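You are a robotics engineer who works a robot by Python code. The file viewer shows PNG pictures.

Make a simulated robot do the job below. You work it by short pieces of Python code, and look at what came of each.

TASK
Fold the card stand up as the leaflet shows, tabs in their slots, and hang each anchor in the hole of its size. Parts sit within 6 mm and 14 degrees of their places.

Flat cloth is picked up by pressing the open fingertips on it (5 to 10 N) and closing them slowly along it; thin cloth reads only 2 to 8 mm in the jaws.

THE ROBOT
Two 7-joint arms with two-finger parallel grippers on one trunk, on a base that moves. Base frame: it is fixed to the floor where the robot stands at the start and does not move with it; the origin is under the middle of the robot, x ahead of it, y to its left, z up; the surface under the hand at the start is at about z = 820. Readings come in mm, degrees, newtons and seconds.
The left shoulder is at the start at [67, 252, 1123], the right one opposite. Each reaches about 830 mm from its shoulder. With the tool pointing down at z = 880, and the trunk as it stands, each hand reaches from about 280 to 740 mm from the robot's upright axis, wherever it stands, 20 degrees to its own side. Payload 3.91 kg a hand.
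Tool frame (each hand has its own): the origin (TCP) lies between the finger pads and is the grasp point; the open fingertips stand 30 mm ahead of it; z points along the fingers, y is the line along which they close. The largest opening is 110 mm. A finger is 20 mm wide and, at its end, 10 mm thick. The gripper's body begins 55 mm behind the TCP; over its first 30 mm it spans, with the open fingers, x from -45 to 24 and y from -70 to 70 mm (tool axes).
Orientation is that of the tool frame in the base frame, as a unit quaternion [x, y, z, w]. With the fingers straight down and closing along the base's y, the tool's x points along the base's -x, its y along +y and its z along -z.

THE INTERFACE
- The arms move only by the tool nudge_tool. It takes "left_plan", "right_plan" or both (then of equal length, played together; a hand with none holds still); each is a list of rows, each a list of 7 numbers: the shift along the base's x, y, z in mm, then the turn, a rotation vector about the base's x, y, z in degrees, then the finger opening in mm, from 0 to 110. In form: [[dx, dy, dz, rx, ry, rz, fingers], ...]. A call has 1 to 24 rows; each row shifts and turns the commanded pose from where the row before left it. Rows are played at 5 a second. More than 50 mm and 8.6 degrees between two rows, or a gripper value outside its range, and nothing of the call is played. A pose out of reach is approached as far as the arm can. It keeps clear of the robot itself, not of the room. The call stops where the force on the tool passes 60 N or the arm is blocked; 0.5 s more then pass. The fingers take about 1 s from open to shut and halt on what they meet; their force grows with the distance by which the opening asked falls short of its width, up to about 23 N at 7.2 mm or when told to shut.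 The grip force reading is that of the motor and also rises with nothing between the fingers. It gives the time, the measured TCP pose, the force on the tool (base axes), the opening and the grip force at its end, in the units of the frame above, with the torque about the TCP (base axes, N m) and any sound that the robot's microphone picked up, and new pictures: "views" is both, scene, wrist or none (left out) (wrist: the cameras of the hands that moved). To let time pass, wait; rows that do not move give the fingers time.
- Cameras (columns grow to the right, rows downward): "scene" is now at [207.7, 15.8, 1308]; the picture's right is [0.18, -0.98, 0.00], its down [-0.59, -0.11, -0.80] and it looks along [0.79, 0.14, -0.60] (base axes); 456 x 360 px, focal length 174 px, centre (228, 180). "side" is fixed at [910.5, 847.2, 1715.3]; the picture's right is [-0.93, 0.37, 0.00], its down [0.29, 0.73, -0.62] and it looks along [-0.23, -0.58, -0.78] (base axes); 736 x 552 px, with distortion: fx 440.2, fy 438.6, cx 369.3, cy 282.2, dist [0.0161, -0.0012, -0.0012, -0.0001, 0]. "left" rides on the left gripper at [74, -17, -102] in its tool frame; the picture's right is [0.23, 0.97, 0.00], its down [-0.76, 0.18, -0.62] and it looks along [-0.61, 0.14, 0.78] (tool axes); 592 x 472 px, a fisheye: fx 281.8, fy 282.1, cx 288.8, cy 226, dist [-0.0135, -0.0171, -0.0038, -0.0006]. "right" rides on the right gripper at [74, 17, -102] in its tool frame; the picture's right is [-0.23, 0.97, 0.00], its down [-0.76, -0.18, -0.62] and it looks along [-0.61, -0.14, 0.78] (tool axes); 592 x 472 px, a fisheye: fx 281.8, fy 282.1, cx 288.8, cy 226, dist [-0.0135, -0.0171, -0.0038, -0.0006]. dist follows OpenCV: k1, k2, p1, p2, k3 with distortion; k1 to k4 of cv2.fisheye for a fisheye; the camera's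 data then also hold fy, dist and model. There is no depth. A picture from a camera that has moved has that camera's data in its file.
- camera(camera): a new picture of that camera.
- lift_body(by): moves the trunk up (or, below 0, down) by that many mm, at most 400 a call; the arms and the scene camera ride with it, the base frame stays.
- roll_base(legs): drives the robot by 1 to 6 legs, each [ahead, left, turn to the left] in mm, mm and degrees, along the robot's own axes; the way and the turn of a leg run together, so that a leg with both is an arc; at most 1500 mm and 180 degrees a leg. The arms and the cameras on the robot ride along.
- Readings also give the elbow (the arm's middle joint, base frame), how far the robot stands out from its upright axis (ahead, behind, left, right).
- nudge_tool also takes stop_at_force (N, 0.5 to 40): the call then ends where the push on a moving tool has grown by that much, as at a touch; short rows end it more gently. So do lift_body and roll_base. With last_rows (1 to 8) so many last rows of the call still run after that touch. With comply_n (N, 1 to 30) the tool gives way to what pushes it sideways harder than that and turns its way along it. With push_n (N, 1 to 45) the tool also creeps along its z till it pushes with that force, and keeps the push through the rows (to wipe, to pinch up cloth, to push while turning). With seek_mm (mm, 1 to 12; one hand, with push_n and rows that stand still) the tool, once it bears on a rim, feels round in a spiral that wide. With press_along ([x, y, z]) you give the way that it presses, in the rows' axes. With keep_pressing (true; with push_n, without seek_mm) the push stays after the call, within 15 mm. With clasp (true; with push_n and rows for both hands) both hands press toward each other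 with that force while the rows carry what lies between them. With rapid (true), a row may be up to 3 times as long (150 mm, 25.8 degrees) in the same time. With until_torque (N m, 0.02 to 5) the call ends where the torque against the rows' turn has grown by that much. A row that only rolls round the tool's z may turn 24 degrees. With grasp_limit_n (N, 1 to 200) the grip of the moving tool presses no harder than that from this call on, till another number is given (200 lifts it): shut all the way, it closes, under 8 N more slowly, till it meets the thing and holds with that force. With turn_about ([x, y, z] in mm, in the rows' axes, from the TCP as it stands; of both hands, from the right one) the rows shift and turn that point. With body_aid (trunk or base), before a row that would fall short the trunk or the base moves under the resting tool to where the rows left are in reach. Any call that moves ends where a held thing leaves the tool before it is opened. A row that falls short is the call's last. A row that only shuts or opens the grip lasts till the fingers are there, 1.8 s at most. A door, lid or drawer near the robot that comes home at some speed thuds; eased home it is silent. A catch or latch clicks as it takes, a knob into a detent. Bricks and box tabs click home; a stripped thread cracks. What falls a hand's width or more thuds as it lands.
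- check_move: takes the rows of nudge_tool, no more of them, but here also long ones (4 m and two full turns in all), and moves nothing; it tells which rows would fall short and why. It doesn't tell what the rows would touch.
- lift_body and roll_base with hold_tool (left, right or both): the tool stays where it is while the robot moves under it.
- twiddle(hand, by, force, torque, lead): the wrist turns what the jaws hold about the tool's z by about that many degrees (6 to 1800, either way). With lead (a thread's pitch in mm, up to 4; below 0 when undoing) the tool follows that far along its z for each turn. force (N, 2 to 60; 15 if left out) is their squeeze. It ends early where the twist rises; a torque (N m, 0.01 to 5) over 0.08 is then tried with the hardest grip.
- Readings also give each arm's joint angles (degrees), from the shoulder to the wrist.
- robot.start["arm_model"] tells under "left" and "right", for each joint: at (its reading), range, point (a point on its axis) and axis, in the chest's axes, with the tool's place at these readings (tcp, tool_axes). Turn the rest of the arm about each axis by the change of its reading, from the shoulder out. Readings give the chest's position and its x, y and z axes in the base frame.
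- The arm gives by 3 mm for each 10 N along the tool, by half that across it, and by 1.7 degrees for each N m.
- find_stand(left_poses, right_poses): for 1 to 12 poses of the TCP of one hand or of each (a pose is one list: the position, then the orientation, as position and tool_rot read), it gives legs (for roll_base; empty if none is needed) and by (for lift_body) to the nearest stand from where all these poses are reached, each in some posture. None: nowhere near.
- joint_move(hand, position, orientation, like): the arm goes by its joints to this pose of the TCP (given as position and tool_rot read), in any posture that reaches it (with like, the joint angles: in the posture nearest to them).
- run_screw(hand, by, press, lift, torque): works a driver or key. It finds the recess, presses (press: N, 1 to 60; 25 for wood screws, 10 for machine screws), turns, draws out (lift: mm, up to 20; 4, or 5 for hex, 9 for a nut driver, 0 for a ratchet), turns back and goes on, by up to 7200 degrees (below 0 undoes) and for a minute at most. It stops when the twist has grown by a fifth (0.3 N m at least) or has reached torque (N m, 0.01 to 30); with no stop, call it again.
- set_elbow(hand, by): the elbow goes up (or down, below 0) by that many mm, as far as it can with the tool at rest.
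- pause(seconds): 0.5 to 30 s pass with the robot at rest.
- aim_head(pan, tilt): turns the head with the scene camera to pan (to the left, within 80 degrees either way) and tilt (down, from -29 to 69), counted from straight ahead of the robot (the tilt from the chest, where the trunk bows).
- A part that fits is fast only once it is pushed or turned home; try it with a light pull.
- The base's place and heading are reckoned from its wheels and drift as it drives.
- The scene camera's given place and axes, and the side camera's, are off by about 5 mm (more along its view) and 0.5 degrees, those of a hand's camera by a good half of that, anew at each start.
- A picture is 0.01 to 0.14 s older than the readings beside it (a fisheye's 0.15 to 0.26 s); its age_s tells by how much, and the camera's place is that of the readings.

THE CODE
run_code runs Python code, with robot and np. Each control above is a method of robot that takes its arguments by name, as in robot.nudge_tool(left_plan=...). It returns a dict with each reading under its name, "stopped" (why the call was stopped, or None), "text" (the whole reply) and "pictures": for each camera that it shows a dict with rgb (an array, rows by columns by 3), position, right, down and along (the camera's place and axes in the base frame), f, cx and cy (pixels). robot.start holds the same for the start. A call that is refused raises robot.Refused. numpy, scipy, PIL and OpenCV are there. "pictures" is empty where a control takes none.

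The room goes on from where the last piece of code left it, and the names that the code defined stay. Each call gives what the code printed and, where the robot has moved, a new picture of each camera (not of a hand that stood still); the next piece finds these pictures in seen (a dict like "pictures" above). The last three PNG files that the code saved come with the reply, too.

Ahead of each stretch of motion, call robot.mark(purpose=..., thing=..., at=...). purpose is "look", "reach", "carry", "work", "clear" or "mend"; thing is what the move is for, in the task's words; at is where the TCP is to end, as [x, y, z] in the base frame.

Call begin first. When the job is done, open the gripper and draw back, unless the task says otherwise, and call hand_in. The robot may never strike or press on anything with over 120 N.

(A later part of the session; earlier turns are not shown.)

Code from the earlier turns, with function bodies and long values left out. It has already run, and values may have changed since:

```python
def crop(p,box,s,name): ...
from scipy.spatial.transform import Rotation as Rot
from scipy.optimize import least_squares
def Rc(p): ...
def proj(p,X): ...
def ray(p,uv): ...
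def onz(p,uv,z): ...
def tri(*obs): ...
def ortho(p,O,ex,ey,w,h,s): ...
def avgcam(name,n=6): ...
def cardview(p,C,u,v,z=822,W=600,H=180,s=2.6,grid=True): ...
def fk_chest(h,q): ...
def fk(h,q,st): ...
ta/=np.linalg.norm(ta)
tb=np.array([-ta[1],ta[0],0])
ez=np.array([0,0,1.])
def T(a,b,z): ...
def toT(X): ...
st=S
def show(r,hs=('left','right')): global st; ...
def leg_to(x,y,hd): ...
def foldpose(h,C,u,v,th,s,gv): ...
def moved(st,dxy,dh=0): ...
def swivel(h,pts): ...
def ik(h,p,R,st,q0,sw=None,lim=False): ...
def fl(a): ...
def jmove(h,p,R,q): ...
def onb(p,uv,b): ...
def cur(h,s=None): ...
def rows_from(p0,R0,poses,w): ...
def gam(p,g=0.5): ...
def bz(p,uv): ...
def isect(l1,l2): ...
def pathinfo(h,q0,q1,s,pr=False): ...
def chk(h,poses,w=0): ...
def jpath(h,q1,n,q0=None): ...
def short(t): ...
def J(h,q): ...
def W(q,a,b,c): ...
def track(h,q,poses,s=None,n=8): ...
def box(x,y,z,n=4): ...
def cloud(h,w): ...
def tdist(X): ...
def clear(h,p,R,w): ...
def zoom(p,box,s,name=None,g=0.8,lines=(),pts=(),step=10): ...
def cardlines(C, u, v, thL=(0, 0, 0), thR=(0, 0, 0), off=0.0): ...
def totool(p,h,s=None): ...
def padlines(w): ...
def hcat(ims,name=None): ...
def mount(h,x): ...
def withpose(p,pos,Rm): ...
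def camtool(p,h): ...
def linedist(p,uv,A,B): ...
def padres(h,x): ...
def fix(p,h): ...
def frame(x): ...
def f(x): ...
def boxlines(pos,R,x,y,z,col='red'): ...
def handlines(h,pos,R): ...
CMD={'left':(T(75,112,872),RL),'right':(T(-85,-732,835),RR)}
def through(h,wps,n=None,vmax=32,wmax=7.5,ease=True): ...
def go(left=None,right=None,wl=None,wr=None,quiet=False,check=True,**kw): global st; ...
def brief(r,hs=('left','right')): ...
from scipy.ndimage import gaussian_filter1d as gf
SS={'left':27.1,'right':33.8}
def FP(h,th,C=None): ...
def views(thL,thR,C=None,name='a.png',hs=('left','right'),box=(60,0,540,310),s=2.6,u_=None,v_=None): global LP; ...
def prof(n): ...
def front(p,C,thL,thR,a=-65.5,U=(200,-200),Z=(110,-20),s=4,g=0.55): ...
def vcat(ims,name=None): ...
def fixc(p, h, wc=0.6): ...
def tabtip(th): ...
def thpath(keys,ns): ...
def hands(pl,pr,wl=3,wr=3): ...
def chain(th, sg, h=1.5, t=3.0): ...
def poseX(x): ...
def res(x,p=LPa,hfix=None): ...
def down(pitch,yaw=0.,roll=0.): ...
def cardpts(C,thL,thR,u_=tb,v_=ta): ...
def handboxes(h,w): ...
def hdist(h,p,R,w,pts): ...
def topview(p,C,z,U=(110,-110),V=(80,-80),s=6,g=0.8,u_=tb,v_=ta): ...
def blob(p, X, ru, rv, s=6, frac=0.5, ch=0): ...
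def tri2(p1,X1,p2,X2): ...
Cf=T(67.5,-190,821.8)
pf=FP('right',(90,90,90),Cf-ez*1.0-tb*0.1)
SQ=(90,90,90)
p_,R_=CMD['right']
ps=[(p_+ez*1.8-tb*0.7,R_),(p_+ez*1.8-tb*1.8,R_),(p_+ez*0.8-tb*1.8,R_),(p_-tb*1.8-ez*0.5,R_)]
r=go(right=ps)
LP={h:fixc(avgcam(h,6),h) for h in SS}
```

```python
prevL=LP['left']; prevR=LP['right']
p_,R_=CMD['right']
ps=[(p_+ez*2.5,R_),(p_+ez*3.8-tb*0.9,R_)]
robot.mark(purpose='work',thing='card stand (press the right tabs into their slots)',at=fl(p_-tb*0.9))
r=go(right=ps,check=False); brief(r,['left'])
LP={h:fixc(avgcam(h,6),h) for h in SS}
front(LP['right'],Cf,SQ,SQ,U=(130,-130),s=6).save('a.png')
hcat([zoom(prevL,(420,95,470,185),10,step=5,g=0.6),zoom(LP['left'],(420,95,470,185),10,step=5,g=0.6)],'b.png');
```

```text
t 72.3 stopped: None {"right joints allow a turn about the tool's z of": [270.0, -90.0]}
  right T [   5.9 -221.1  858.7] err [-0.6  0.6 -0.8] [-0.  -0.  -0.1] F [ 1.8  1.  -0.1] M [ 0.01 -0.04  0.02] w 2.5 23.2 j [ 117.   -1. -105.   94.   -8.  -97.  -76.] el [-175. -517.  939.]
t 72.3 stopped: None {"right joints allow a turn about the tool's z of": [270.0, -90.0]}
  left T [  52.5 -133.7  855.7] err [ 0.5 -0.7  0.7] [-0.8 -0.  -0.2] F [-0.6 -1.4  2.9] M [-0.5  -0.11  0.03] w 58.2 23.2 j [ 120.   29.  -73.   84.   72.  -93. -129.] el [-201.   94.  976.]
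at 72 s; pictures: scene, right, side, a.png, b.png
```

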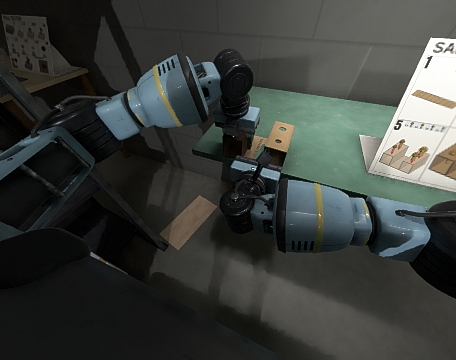

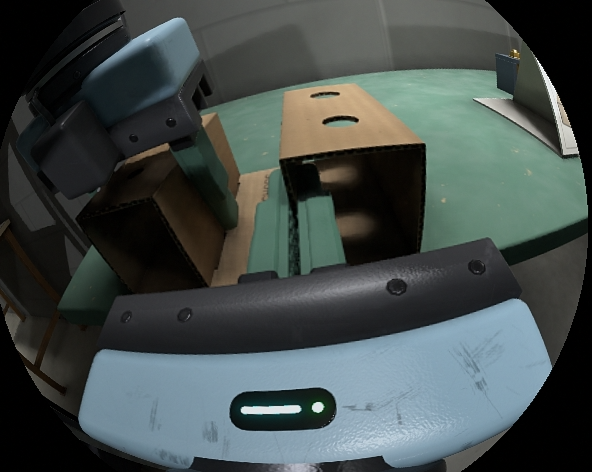

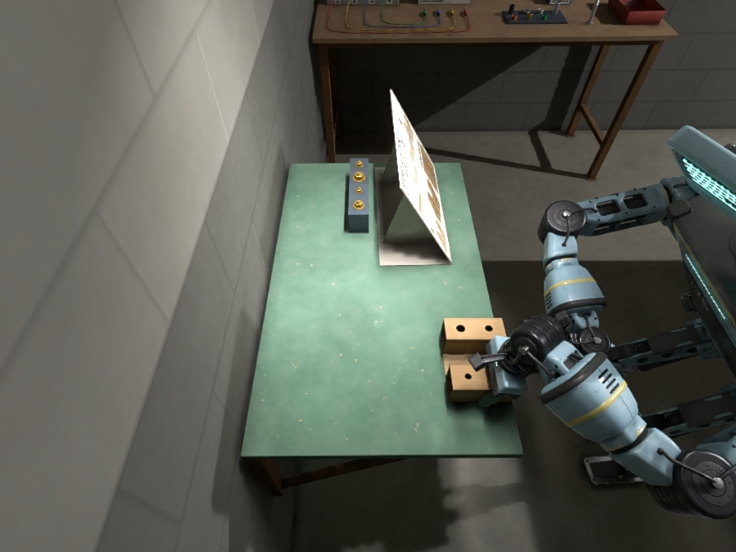

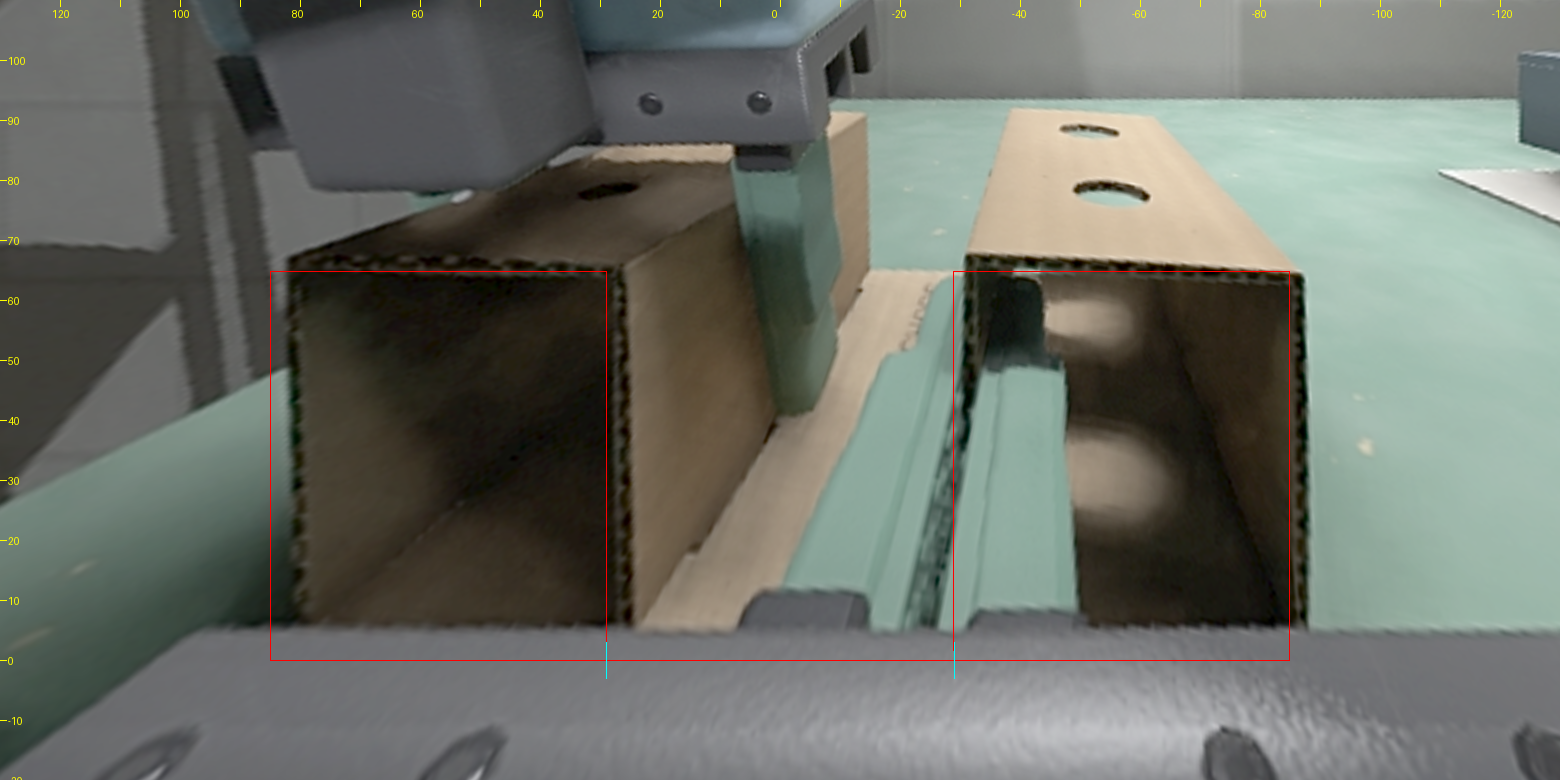

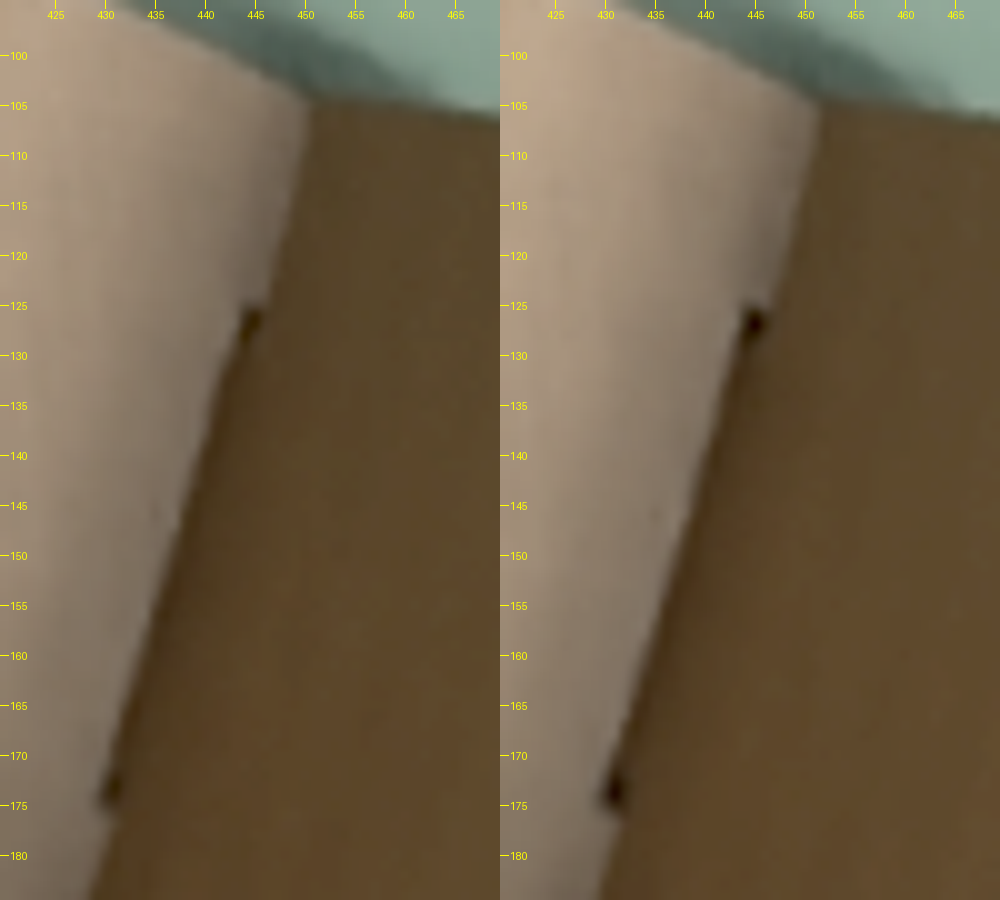

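```python
prevL=LP['left']
p_,R_=CMD['right']
ps=[(p_-tb*0.8,R_),(p_-tb*0.9-ez*1.3,R_),(p_-tb*0.9-ez*2.8,R_),(p_-tb*0.9-ez*4.3,R_)]
r=go(right=ps,check=False); brief(r,['left'])
LP={h:fixc(avgcam(h,6),h,0.2) for h in SS}
front(LP['right'],Cf,SQ,SQ,U=(130,-130),s=6).save('a.png')
hcat([zoom(prevL,(420,95,470,185),7,step=5,g=0.6),zoom(LP['left'],(420,95,470,185),7,step=5,g=0.6)],'b.png');
```

```text
t 73.3 stopped: None {"right joints allow a turn about the tool's z of": [270.0, -90.0], 'heard': 'click, click'}
  right T [   6.9 -221.5  857.4] err [0.4 1.1 2.2] [-0.  -0.  -0.1] F [0.7 0.8 5. ] M [ 0.    0.05 -0.01] w 2.5 22.5 j [ 117.   -1. -105.   94.   -8.  -97.  -76.] el [-178. -521.  940.]
t 73.3 stopped: None {"right joints allow a turn about the tool's z of": [270.0, -90.0], 'heard': 'click, click'}
  left T [  52.5 -133.7  855.4] err [ 0.5 -0.7  0.4] [-0.9 -0.  -0.2] F [-0.5  0.   2.3] M [-0.53 -0.09 -0.03] w 58.2 23.0 j [ 120.   29.  -73.   84.   72.  -93. -129.] el [-201.   94.  976.]
at 73 s; pictures: scene, right, side, a.png, b.png
```

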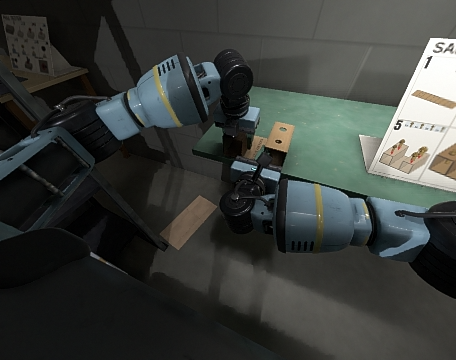

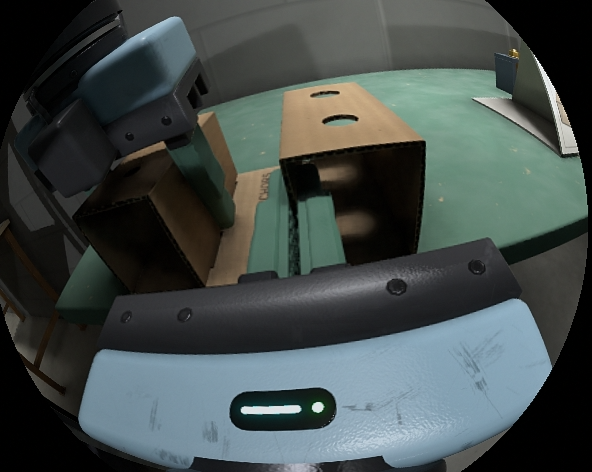

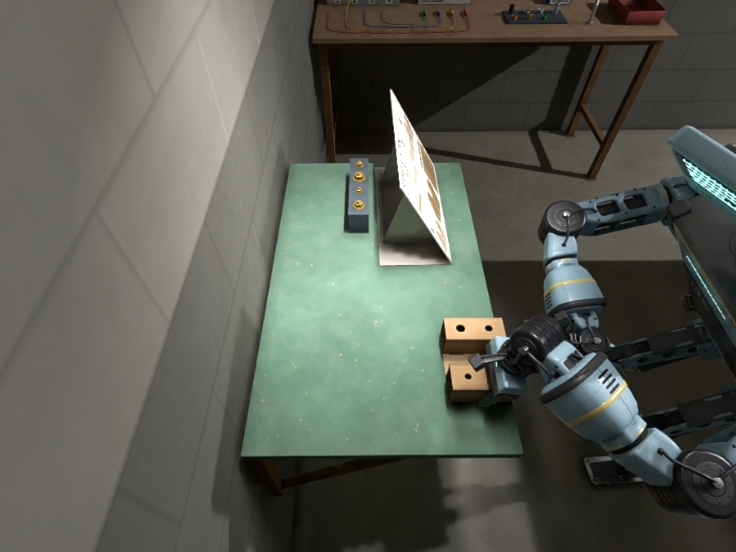

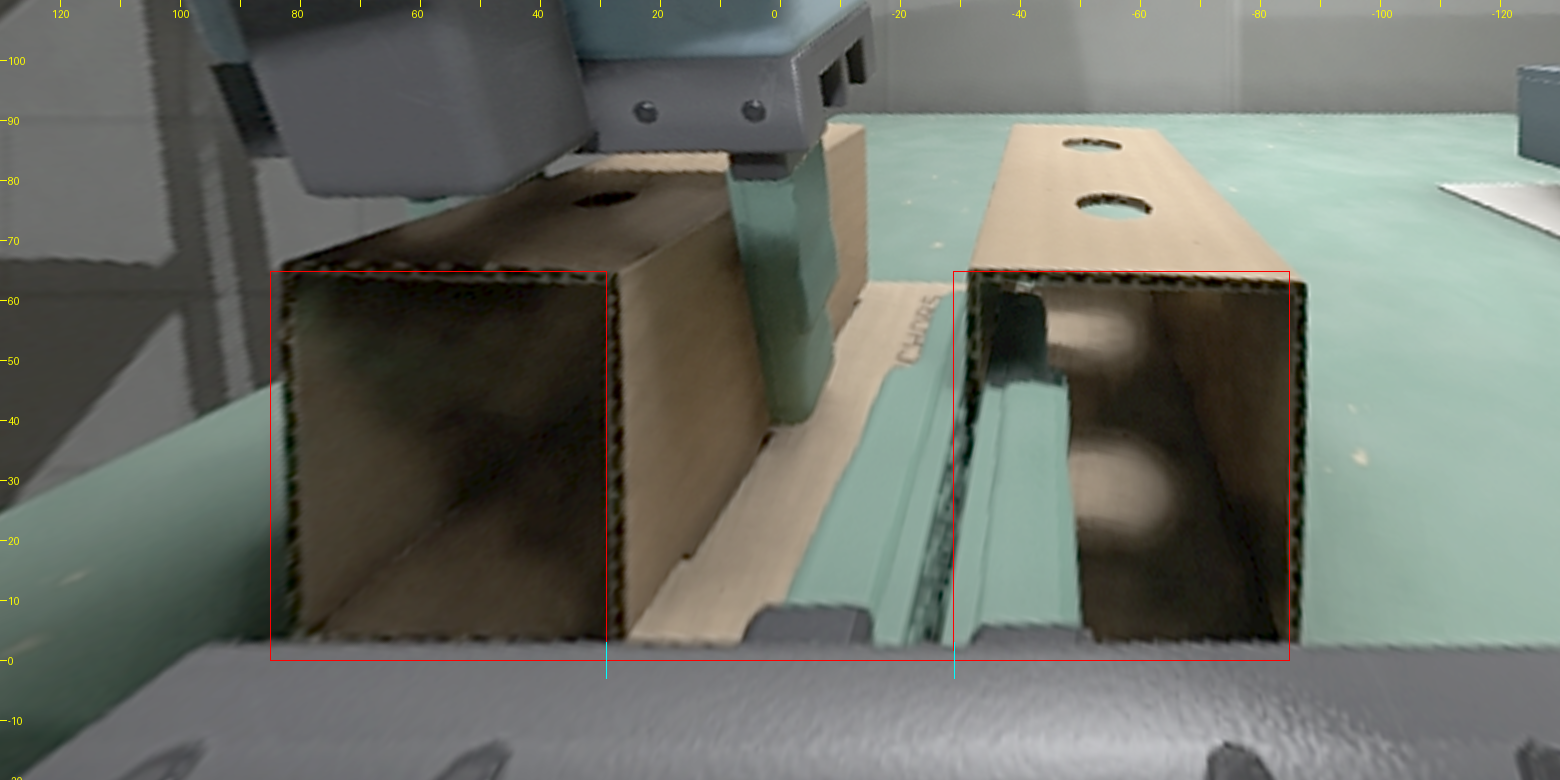

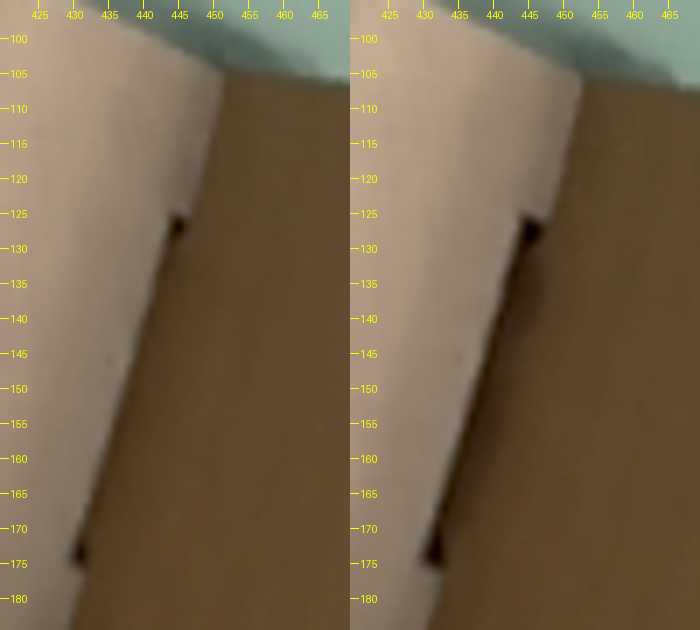

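```python
p_,R_=CMD['left']
tgt=(p_-ez*3.8-tb*0.8,Rot.from_rotvec(ta*1.3,degrees=True).as_matrix()@R_)
robot.mark(purpose='work',thing='card stand (press the left box flat and square)',at=fl(tgt[0]))
r=go(left=through('left',[tgt],n=3),check=False); brief(r,['right'])
PRa=fixc(avgcam('right',4),'right',0.2)
p_,R_=CMD['right']
robot.mark(purpose='work',thing='card stand (light pull on the right tabs)',at=fl(p_+ez*3))
r=go(right=[(p_+ez*1.5,R_),(p_+ez*3,R_),(p_+ez*3,R_),(p_+ez*3,R_)],check=False); brief(r,['left'])
PRb=fixc(avgcam('right',4),'right',0.2)
vcat([front(p,Cf,SQ,SQ,U=(130,-130),Z=(90,-5),s=6) for p in (PRa,PRb)],'a.png');
```

```text
t 74.2 stopped: None {"left joints allow a turn about the tool's z of": [40.0, -310.0]}
  left T [  52.5 -133.4  854.7] err [0.5 0.4 3.5] [-2.3 -0.2 -0.2] F [-1.3  0.3  8.1] M [-1.14  0.21 -0.06] w 58.3 22.3 j [ 120.   29.  -73.   84.   71.  -93. -129.] el [-202.   90.  978.]
t 74.2 stopped: None {"left joints allow a turn about the tool's z of": [40.0, -310.0]}
  right T [   6.8 -221.3  857.1] err [0.3 1.3 1.9] [-0.2 -0.  -0.1] F [2.  0.8 3. ] M [-0.07  0.1   0.01] w 2.5 23.0 j [ 117.   -1. -105.   94.   -8.  -97.  -76.] el [-179. -517.  936.]
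t 75.2 stopped: None {'left_mean force': [-1.05, 0.88, 8.37], 'right_mean force': [0.94, -0.86, -2.22], "right joints allow a turn about the tool's z of": [270.0, -90.0]}
  right T [   6.8 -221.7  857.6] err [ 0.3  0.9 -0.6] [-0.  -0.  -0.1] F [ 1.2  0.  -2.8] M [ 0.03  0.01 -0.01] w 2.5 23.1 j [ 117.   -1. -105.   94.   -8.  -97.  -76.] el [-176. -520.  939.]
t 75.2 stopped: None {'left_mean force': [-1.05, 0.88, 8.37], 'right_mean force': [0.94, -0.86, -2.22], "right joints allow a turn about the tool's z of": [270.0, -90.0]}
  left T [  52.6 -133.5  854.8] err [0.6 0.3 3.6] [-2.2 -0.  -0.3] F [-0.3  0.3  8.7] M [-1.14  0.16 -0.04] w 58.2 22.8 j [ 120.   29.  -73.   84.   71.  -93. -129.] el [-202.   90.  978.]
at 75 s; pictures: scene, right, side, a.png
```

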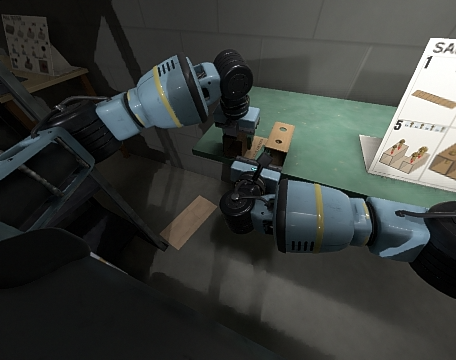

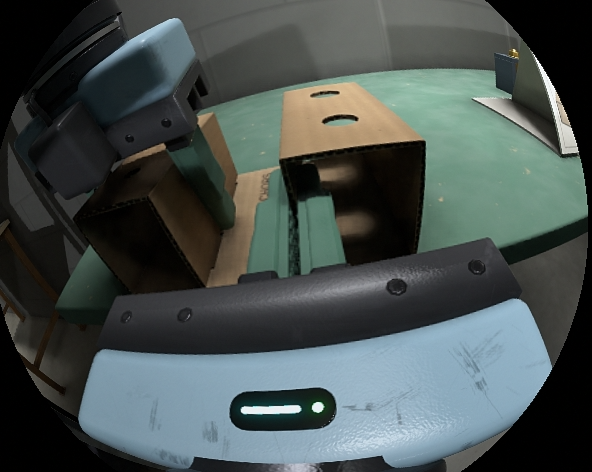

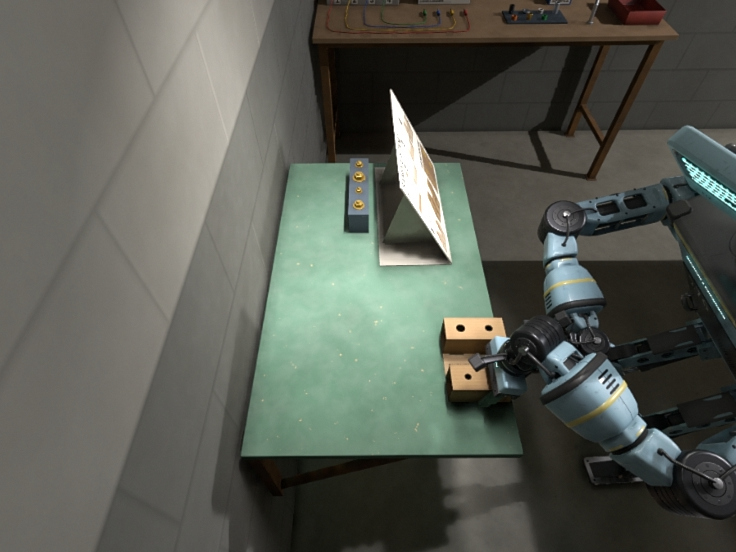

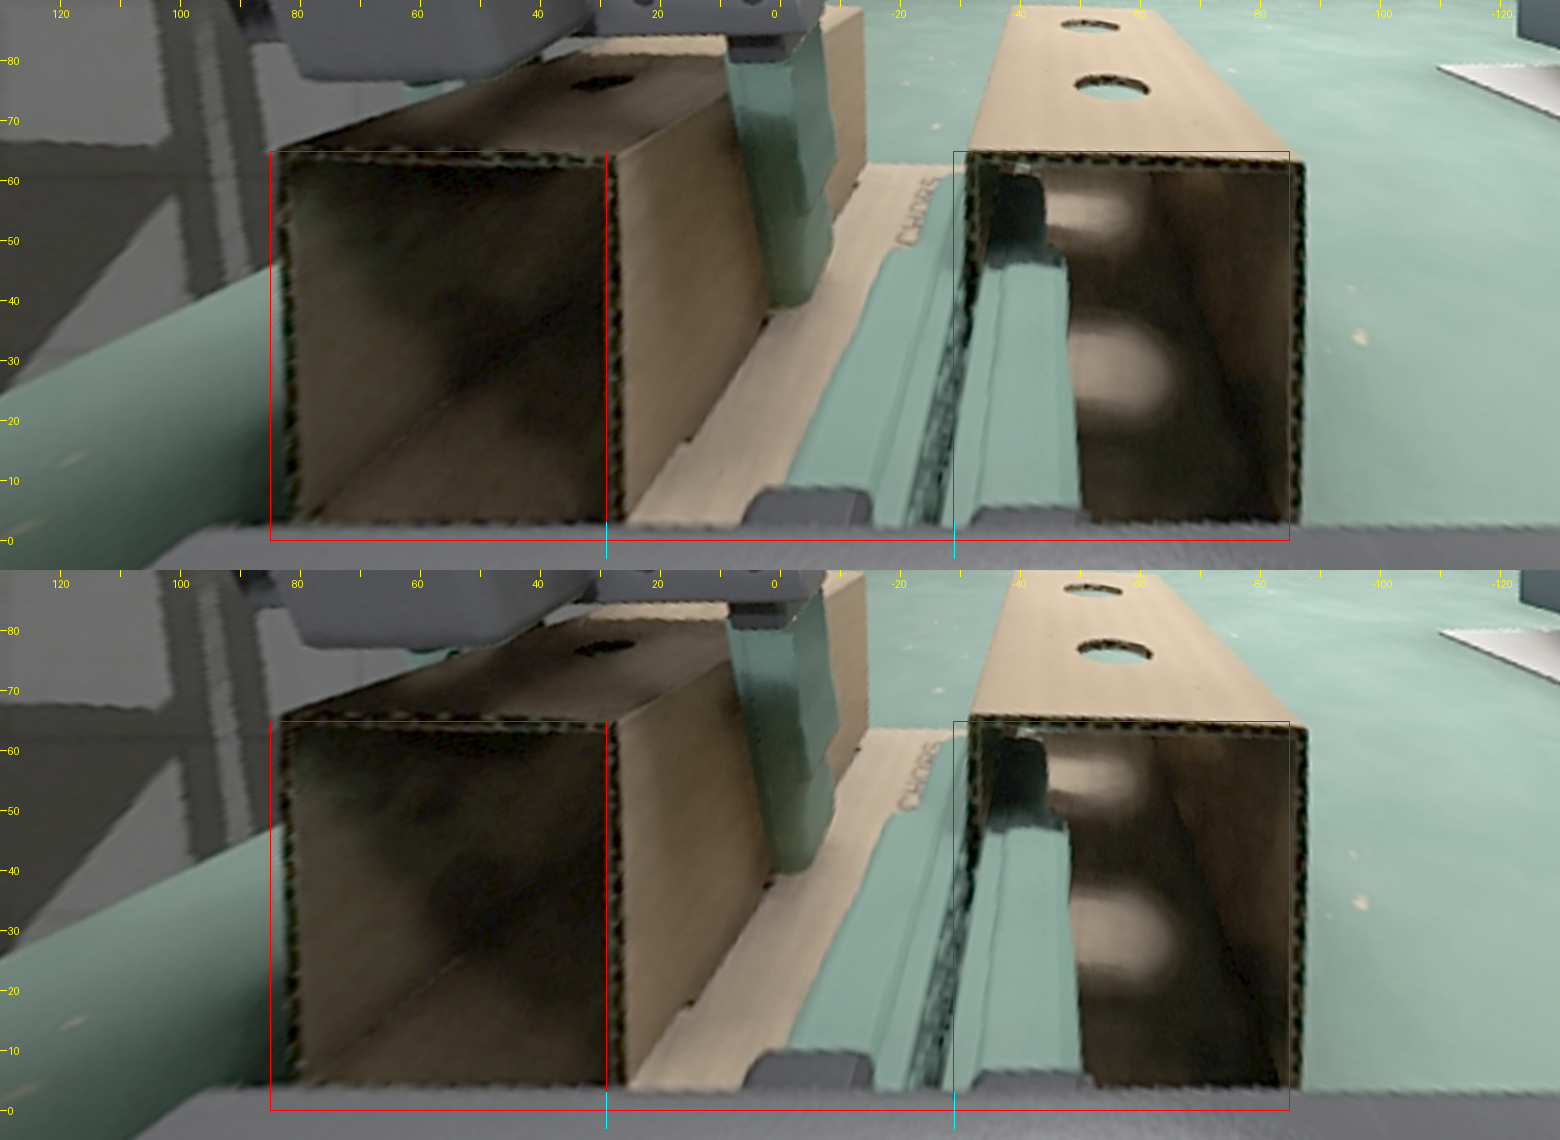

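```python
p_,R_=CMD['right']; tl_=(T(52,-133.3,856),down(75))
robot.mark(purpose='clear',thing='card stand (left box)',at=fl(tl_[0]))
r=go(left=through('left',[tl_],n=2)+[tl_],right=[(p_-ez*1.5,R_)]*3,wl=[76,76,76],check=False)
PRa=fixc(avgcam('right',6),'right',0.2); LPd=fixc(avgcam('left',6),'left',0.3)
front(PRa,Cf,SQ,SQ,U=(130,-130),Z=(90,-5),s=6,g=0.45).save('a.png')
```

```text
t 76.1 stopped: None {"left joints allow a turn about the tool's z of": [40.0, -310.0], "right joints allow a turn about the tool's z of": [270.0, -90.0]}
  left T [  52.7 -132.7  855.8] err [ 0.7  0.6 -0.2] [ 0.2 -0.1 -0.3] F [-0.9 -0.1 -0.3] M [-0.02 -0.03 -0.02] w 76.1 0.1 j [ 120.   29.  -74.   84.   71.  -94. -129.] el [-204.   89.  974.]
  right T [   6.7 -221.8  857.6] err [0.2 0.8 0.9] [-0.   0.1 -0.3] F [-0.  -0.4  3. ] M [-0.01  0.03 -0.01] w 2.5 22.7 j [ 117.   -1. -105.   94.   -8.  -97.  -76.] el [-176. -520.  939.]
at 76 s; pictures: scene, right, left, side, a.png
```

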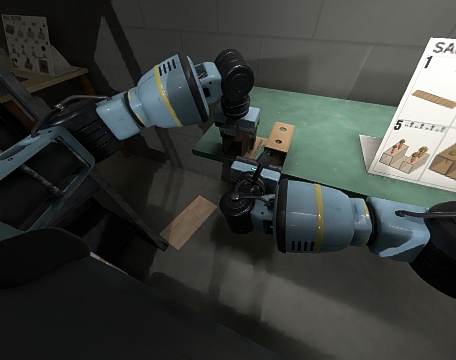

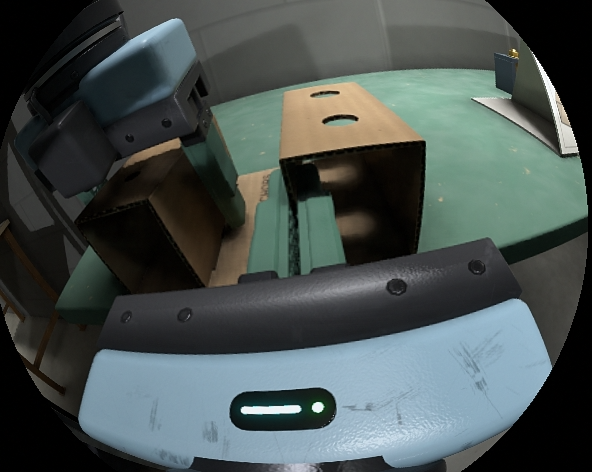

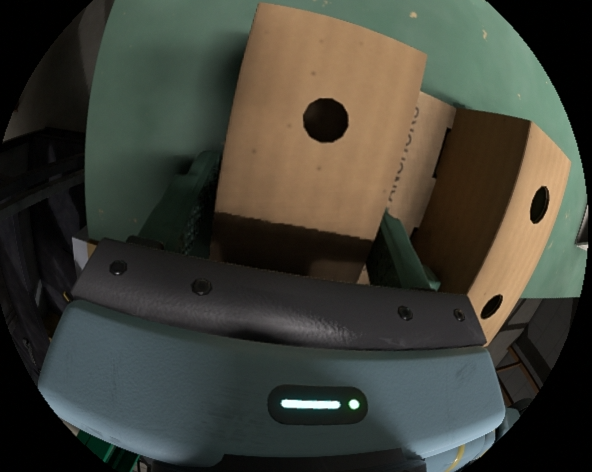

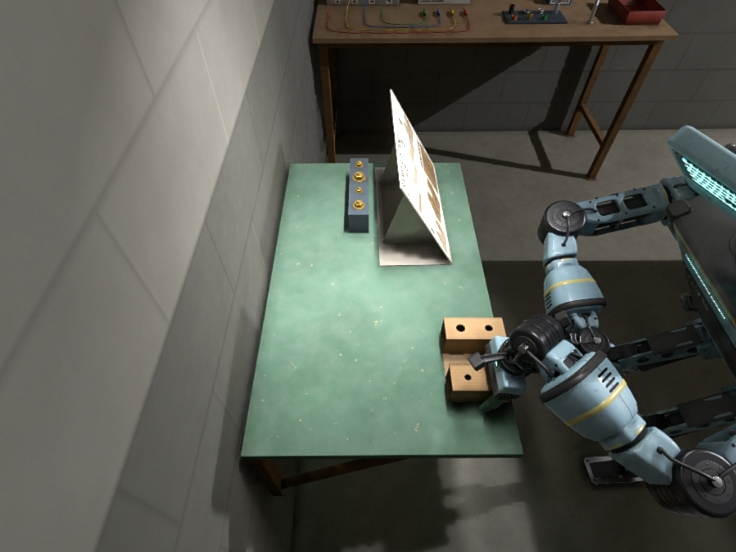

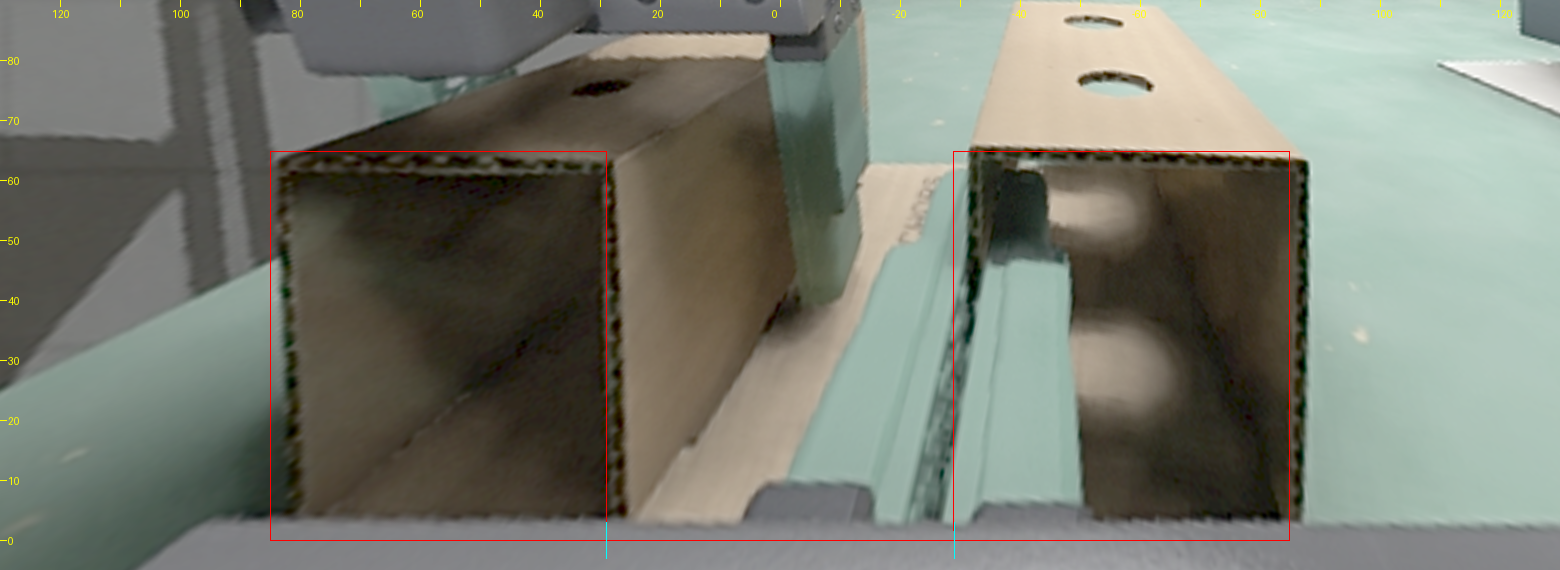

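```python
def edges(p,C=None,a=-65.5,show=None):
    C=Cf if C is None else C; s=8; U=(110,-110); Z=(80,-5)
    im=ortho(p,C+ta*a+tb*U[0]+ez*Z[0],-tb,-ez,220,85,s).astype(float)[...,1]
    gy=gf(gf(im,2,axis=0,order=1),3,axis=1); gx=gf(gf(im,2,axis=1,order=1),3,axis=0); out={}
    for n,(u0,u1) in dict(topL=(76,32),topR=(-37,-83)).items():
        us=np.arange(u0,u1,-1.); zs=[]
        for x in us:
            col=gy[int((Z[0]-72)*s):int((Z[0]-58)*s),int((U[0]-x)*s)]; zs.append(72-np.argmin(col)/s)
        out[n]=least_squares(lambda k:k[0]*us+k[1]-zs,[0,64],loss='soft_l1',f_scale=0.1).x
    for n,(uc_,sg) in dict(outL=(83,1),inL=(26.5,-1),outR=(-87,-1)).items():
        zs=np.arange(8,45 if n=='outL' else 58,1.); us=[]
        for z in zs:
            row=sg*gx[int((Z[0]-z)*s),int((U[0]-uc_-4)*s):int((U[0]-uc_+4)*s)]; us.append(uc_+4-np.argmin(row)/s)
        out[n]=least_squares(lambda k:k[0]*zs+k[1]-us,[0,uc_],loss='soft_l1',f_scale=0.1).x
    o={k:round(float(np.degrees(np.arctan(x[0]))),2) for k,x in out.items()}
    o['z L2,L3,R3,R2']=np.round([np.polyval(out['topL'],83),np.polyval(out['topL'],27),np.polyval(out['topR'],-31),np.polyval(out['topR'],-87)],2)
    o['u feet']=np.round([out[k][1] for k in ('outL','inL','outR')],2)
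    return o
for n,p in dict(rim=prevR,click=LP['right'],pull=PRb,now=PRa).items(): print(n,edges(p))
hcat([zoom(LP['left'],(420,95,470,185),9,step=5,g=0.5),zoom(LPd,(420,95,470,185),9,step=5,g=0.5)],'b.png');
```

```text
rim {'topL': 9.61, 'topR': 3.58, 'outL': 1.89, 'inL': 1.09, 'outR': 1.41, 'z L2,L3,R3,R2': array([69.85, 60.37, 65.2 , 61.7 ]), 'u feet': array([ 80.99,  24.69, -87.79])}
click {'topL': 8.78, 'topR': 2.3, 'outL': 1.9, 'inL': 0.86, 'outR': -1.08, 'z L2,L3,R3,R2': array([70.34, 61.69, 65.64, 63.38]), 'u feet': array([ 81.58,  25.55, -86.88])}
pull {'topL': 6.1, 'topR': 2.28, 'outL': 2.14, 'inL': 1.02, 'outR': -1.1, 'z L2,L3,R3,R2': array([69.87, 63.88, 66.4 , 64.18]), 'u feet': array([ 81.51,  25.5 , -87.01])}
now {'topL': 7.95, 'topR': 2.29, 'outL': 2.61, 'inL': 1.98, 'outR': -1.09, 'z L2,L3,R3,R2': array([69.26, 61.44, 66.06, 63.81]), 'u feet': array([ 81.41,  25.26, -87.21])}
at 76 s; pictures: b.png
```

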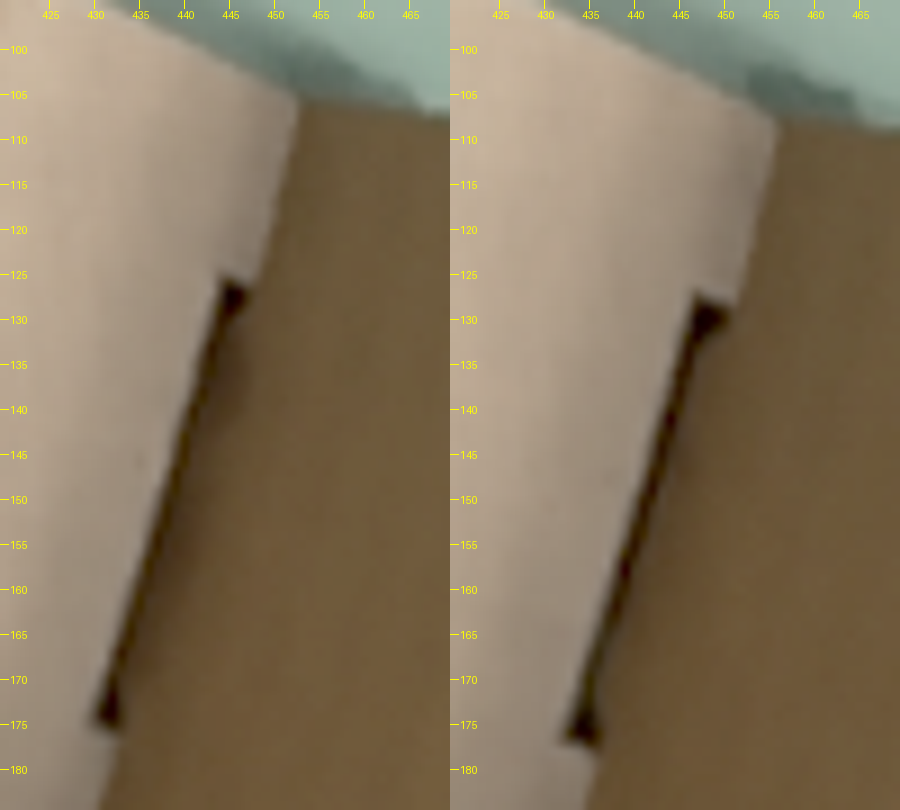

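```python
p_,R_=CMD['right']
robot.mark(purpose='work',thing='card stand (press the right tabs fully home)',at=fl(p_-ez*5))
r=go(right=[(p_-ez*d,R_) for d in (1.5,3,4.2,5)],check=False)
PRc=fixc(avgcam('right',6),'right',0.1); LPe=fixc(avgcam('left',6),'left',0.3)
print(edges(PRc))
front(PRc,Cf,SQ,SQ,U=(130,-130),Z=(90,-5),s=6,g=0.45).save('a.png')
hcat([zoom(LPd,(420,95,470,185),7,step=5,g=0.5),zoom(LPe,(420,95,470,185),7,step=5,g=0.5)],'b.png');
```

```text
t 77.2 stopped: None {"right joints allow a turn about the tool's z of": [280.0, -90.0]}
  right T [   5.9 -220.2  855.2] err [-0.6  2.4  3.5] [-0.5 -0.3 -0.4] F [-0.2  2.2 10.2] M [-0.33  0.07 -0.03] w 2.6 22.5 j [ 117.   -1. -105.   93.   -9.  -97.  -76.] el [-178. -518.  936.]
{'topL': 10.52, 'topR': 1.22, 'outL': 2.64, 'inL': 2.17, 'outR': 0.16, 'z L2,L3,R3,R2': array([69.45, 59.05, 63.49, 62.3 ]), 'u feet': array([ 82.69,  26.23, -86.56])}
at 77 s; pictures: scene, right, side, a.png, b.png
```

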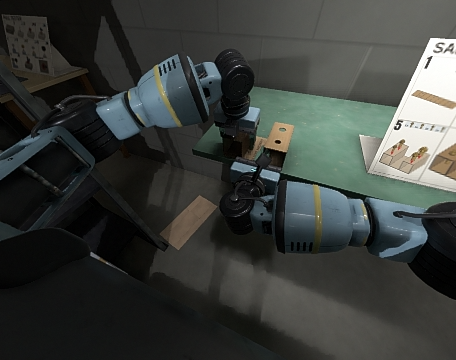

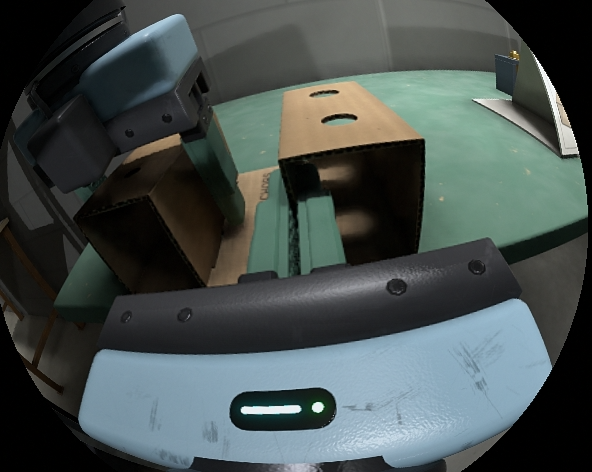

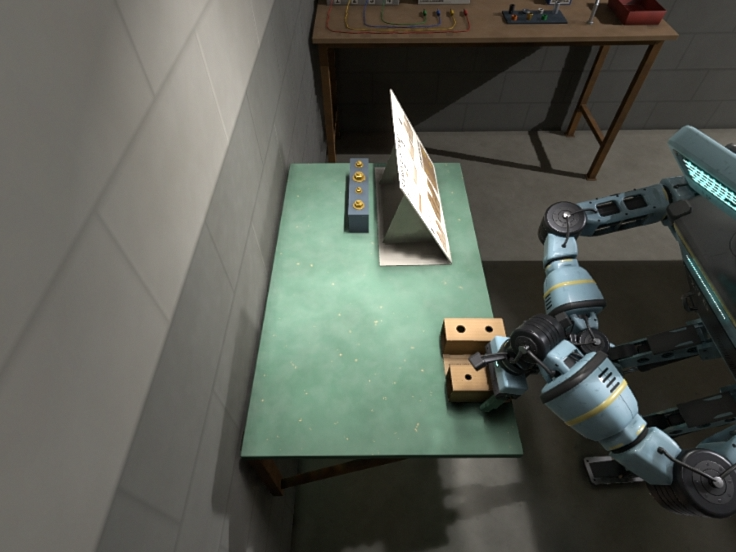

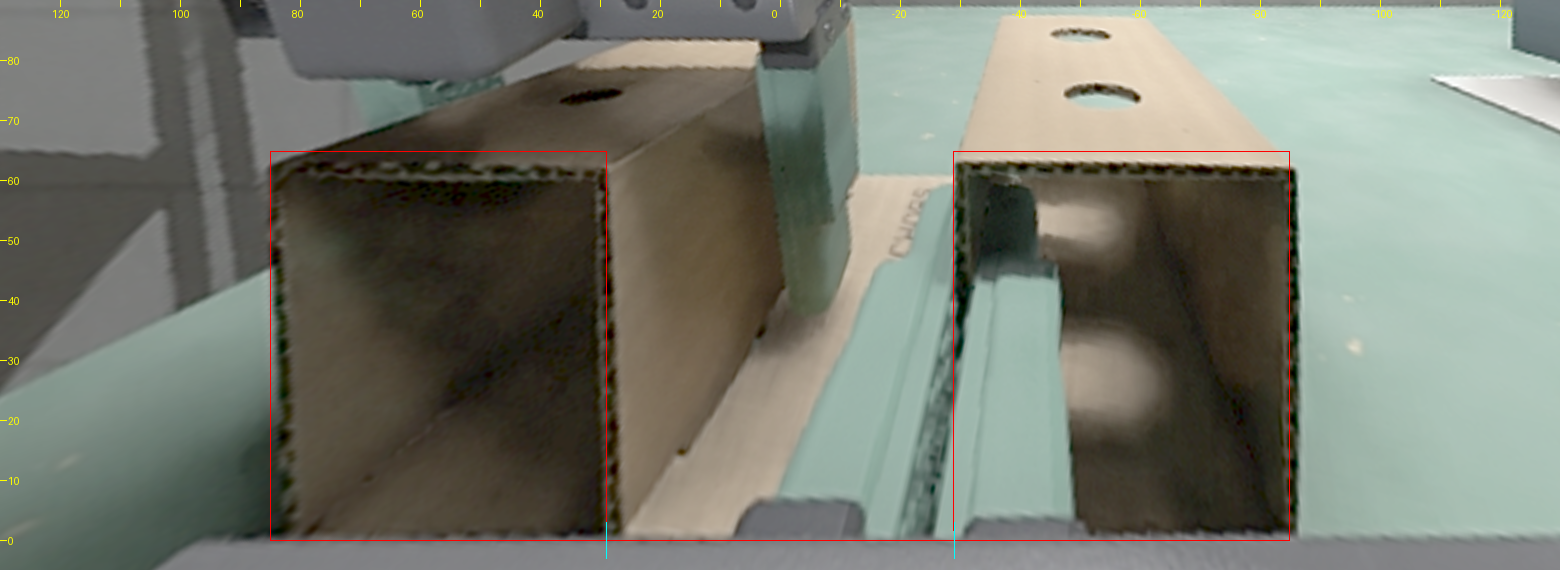

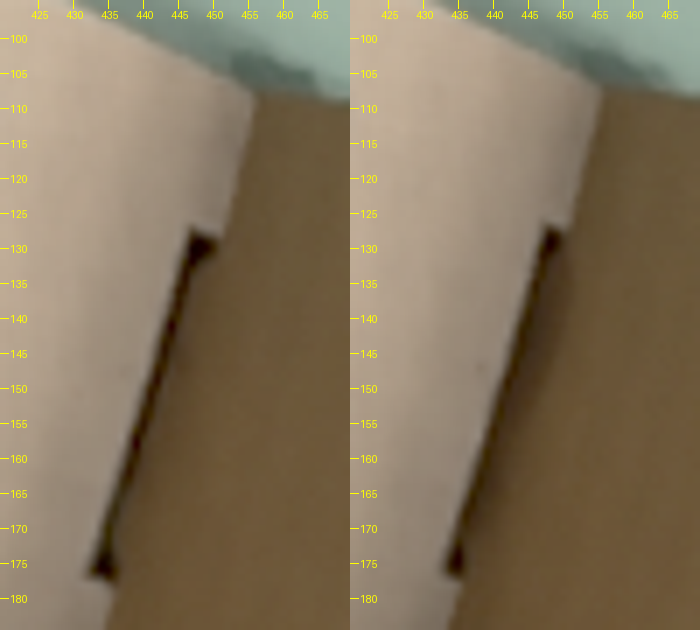

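```python
p_,R_=CMD['right']; pa=T(6.5,-221.3,858)
robot.mark(purpose='clear',thing='card stand (right wall)',at=fl(T(-55,-225,862)))
ps=[(pa,R_),(pa,R_),(T(-8,-221.3,858),R_),(T(-32,-221.5,858.5),R_),(T(-50,-223,861),R_),(T(-55,-225,862),R_)]
r=go(right=ps,wr=[0,24,24,24,24,24])
PRd=fixc(avgcam('right',6),'right',0.3); LPf=fixc(avgcam('left',6),'left',0.3)
print(edges(PRd))
front(PRd,Cf,SQ,SQ,U=(130,-130),Z=(90,-15),s=6,g=0.45).save('a.png')
hcat([zoom(LPe,(420,95,470,185),7,step=5,g=0.5),zoom(LPf,(420,95,470,185),7,step=5,g=0.5)],'b.png');
```

```text
t 79.0 stopped: None {"right joints allow a turn about the tool's z of": [280.0, -80.0]}
  right T [ -54.8 -223.9  862.9] err [0.2 1.1 0.9] [-0.1 -0.  -0.1] F [-0.5  0.1 -0.7] M [0. 0. 0.] w 24.6 0.0 j [ 117.   -1. -106.  104.   -9. -108.  -77.] el [-177. -517.  937.]
{'topL': 10.55, 'topR': -0.19, 'outL': 2.82, 'inL': 2.16, 'outR': 0.95, 'z L2,L3,R3,R2': array([70.58, 60.16, 64.06, 64.25]), 'u feet': array([ 82.91,  25.85, -88.5 ])}
at 79 s; pictures: scene, right, side, a.png, b.png
```

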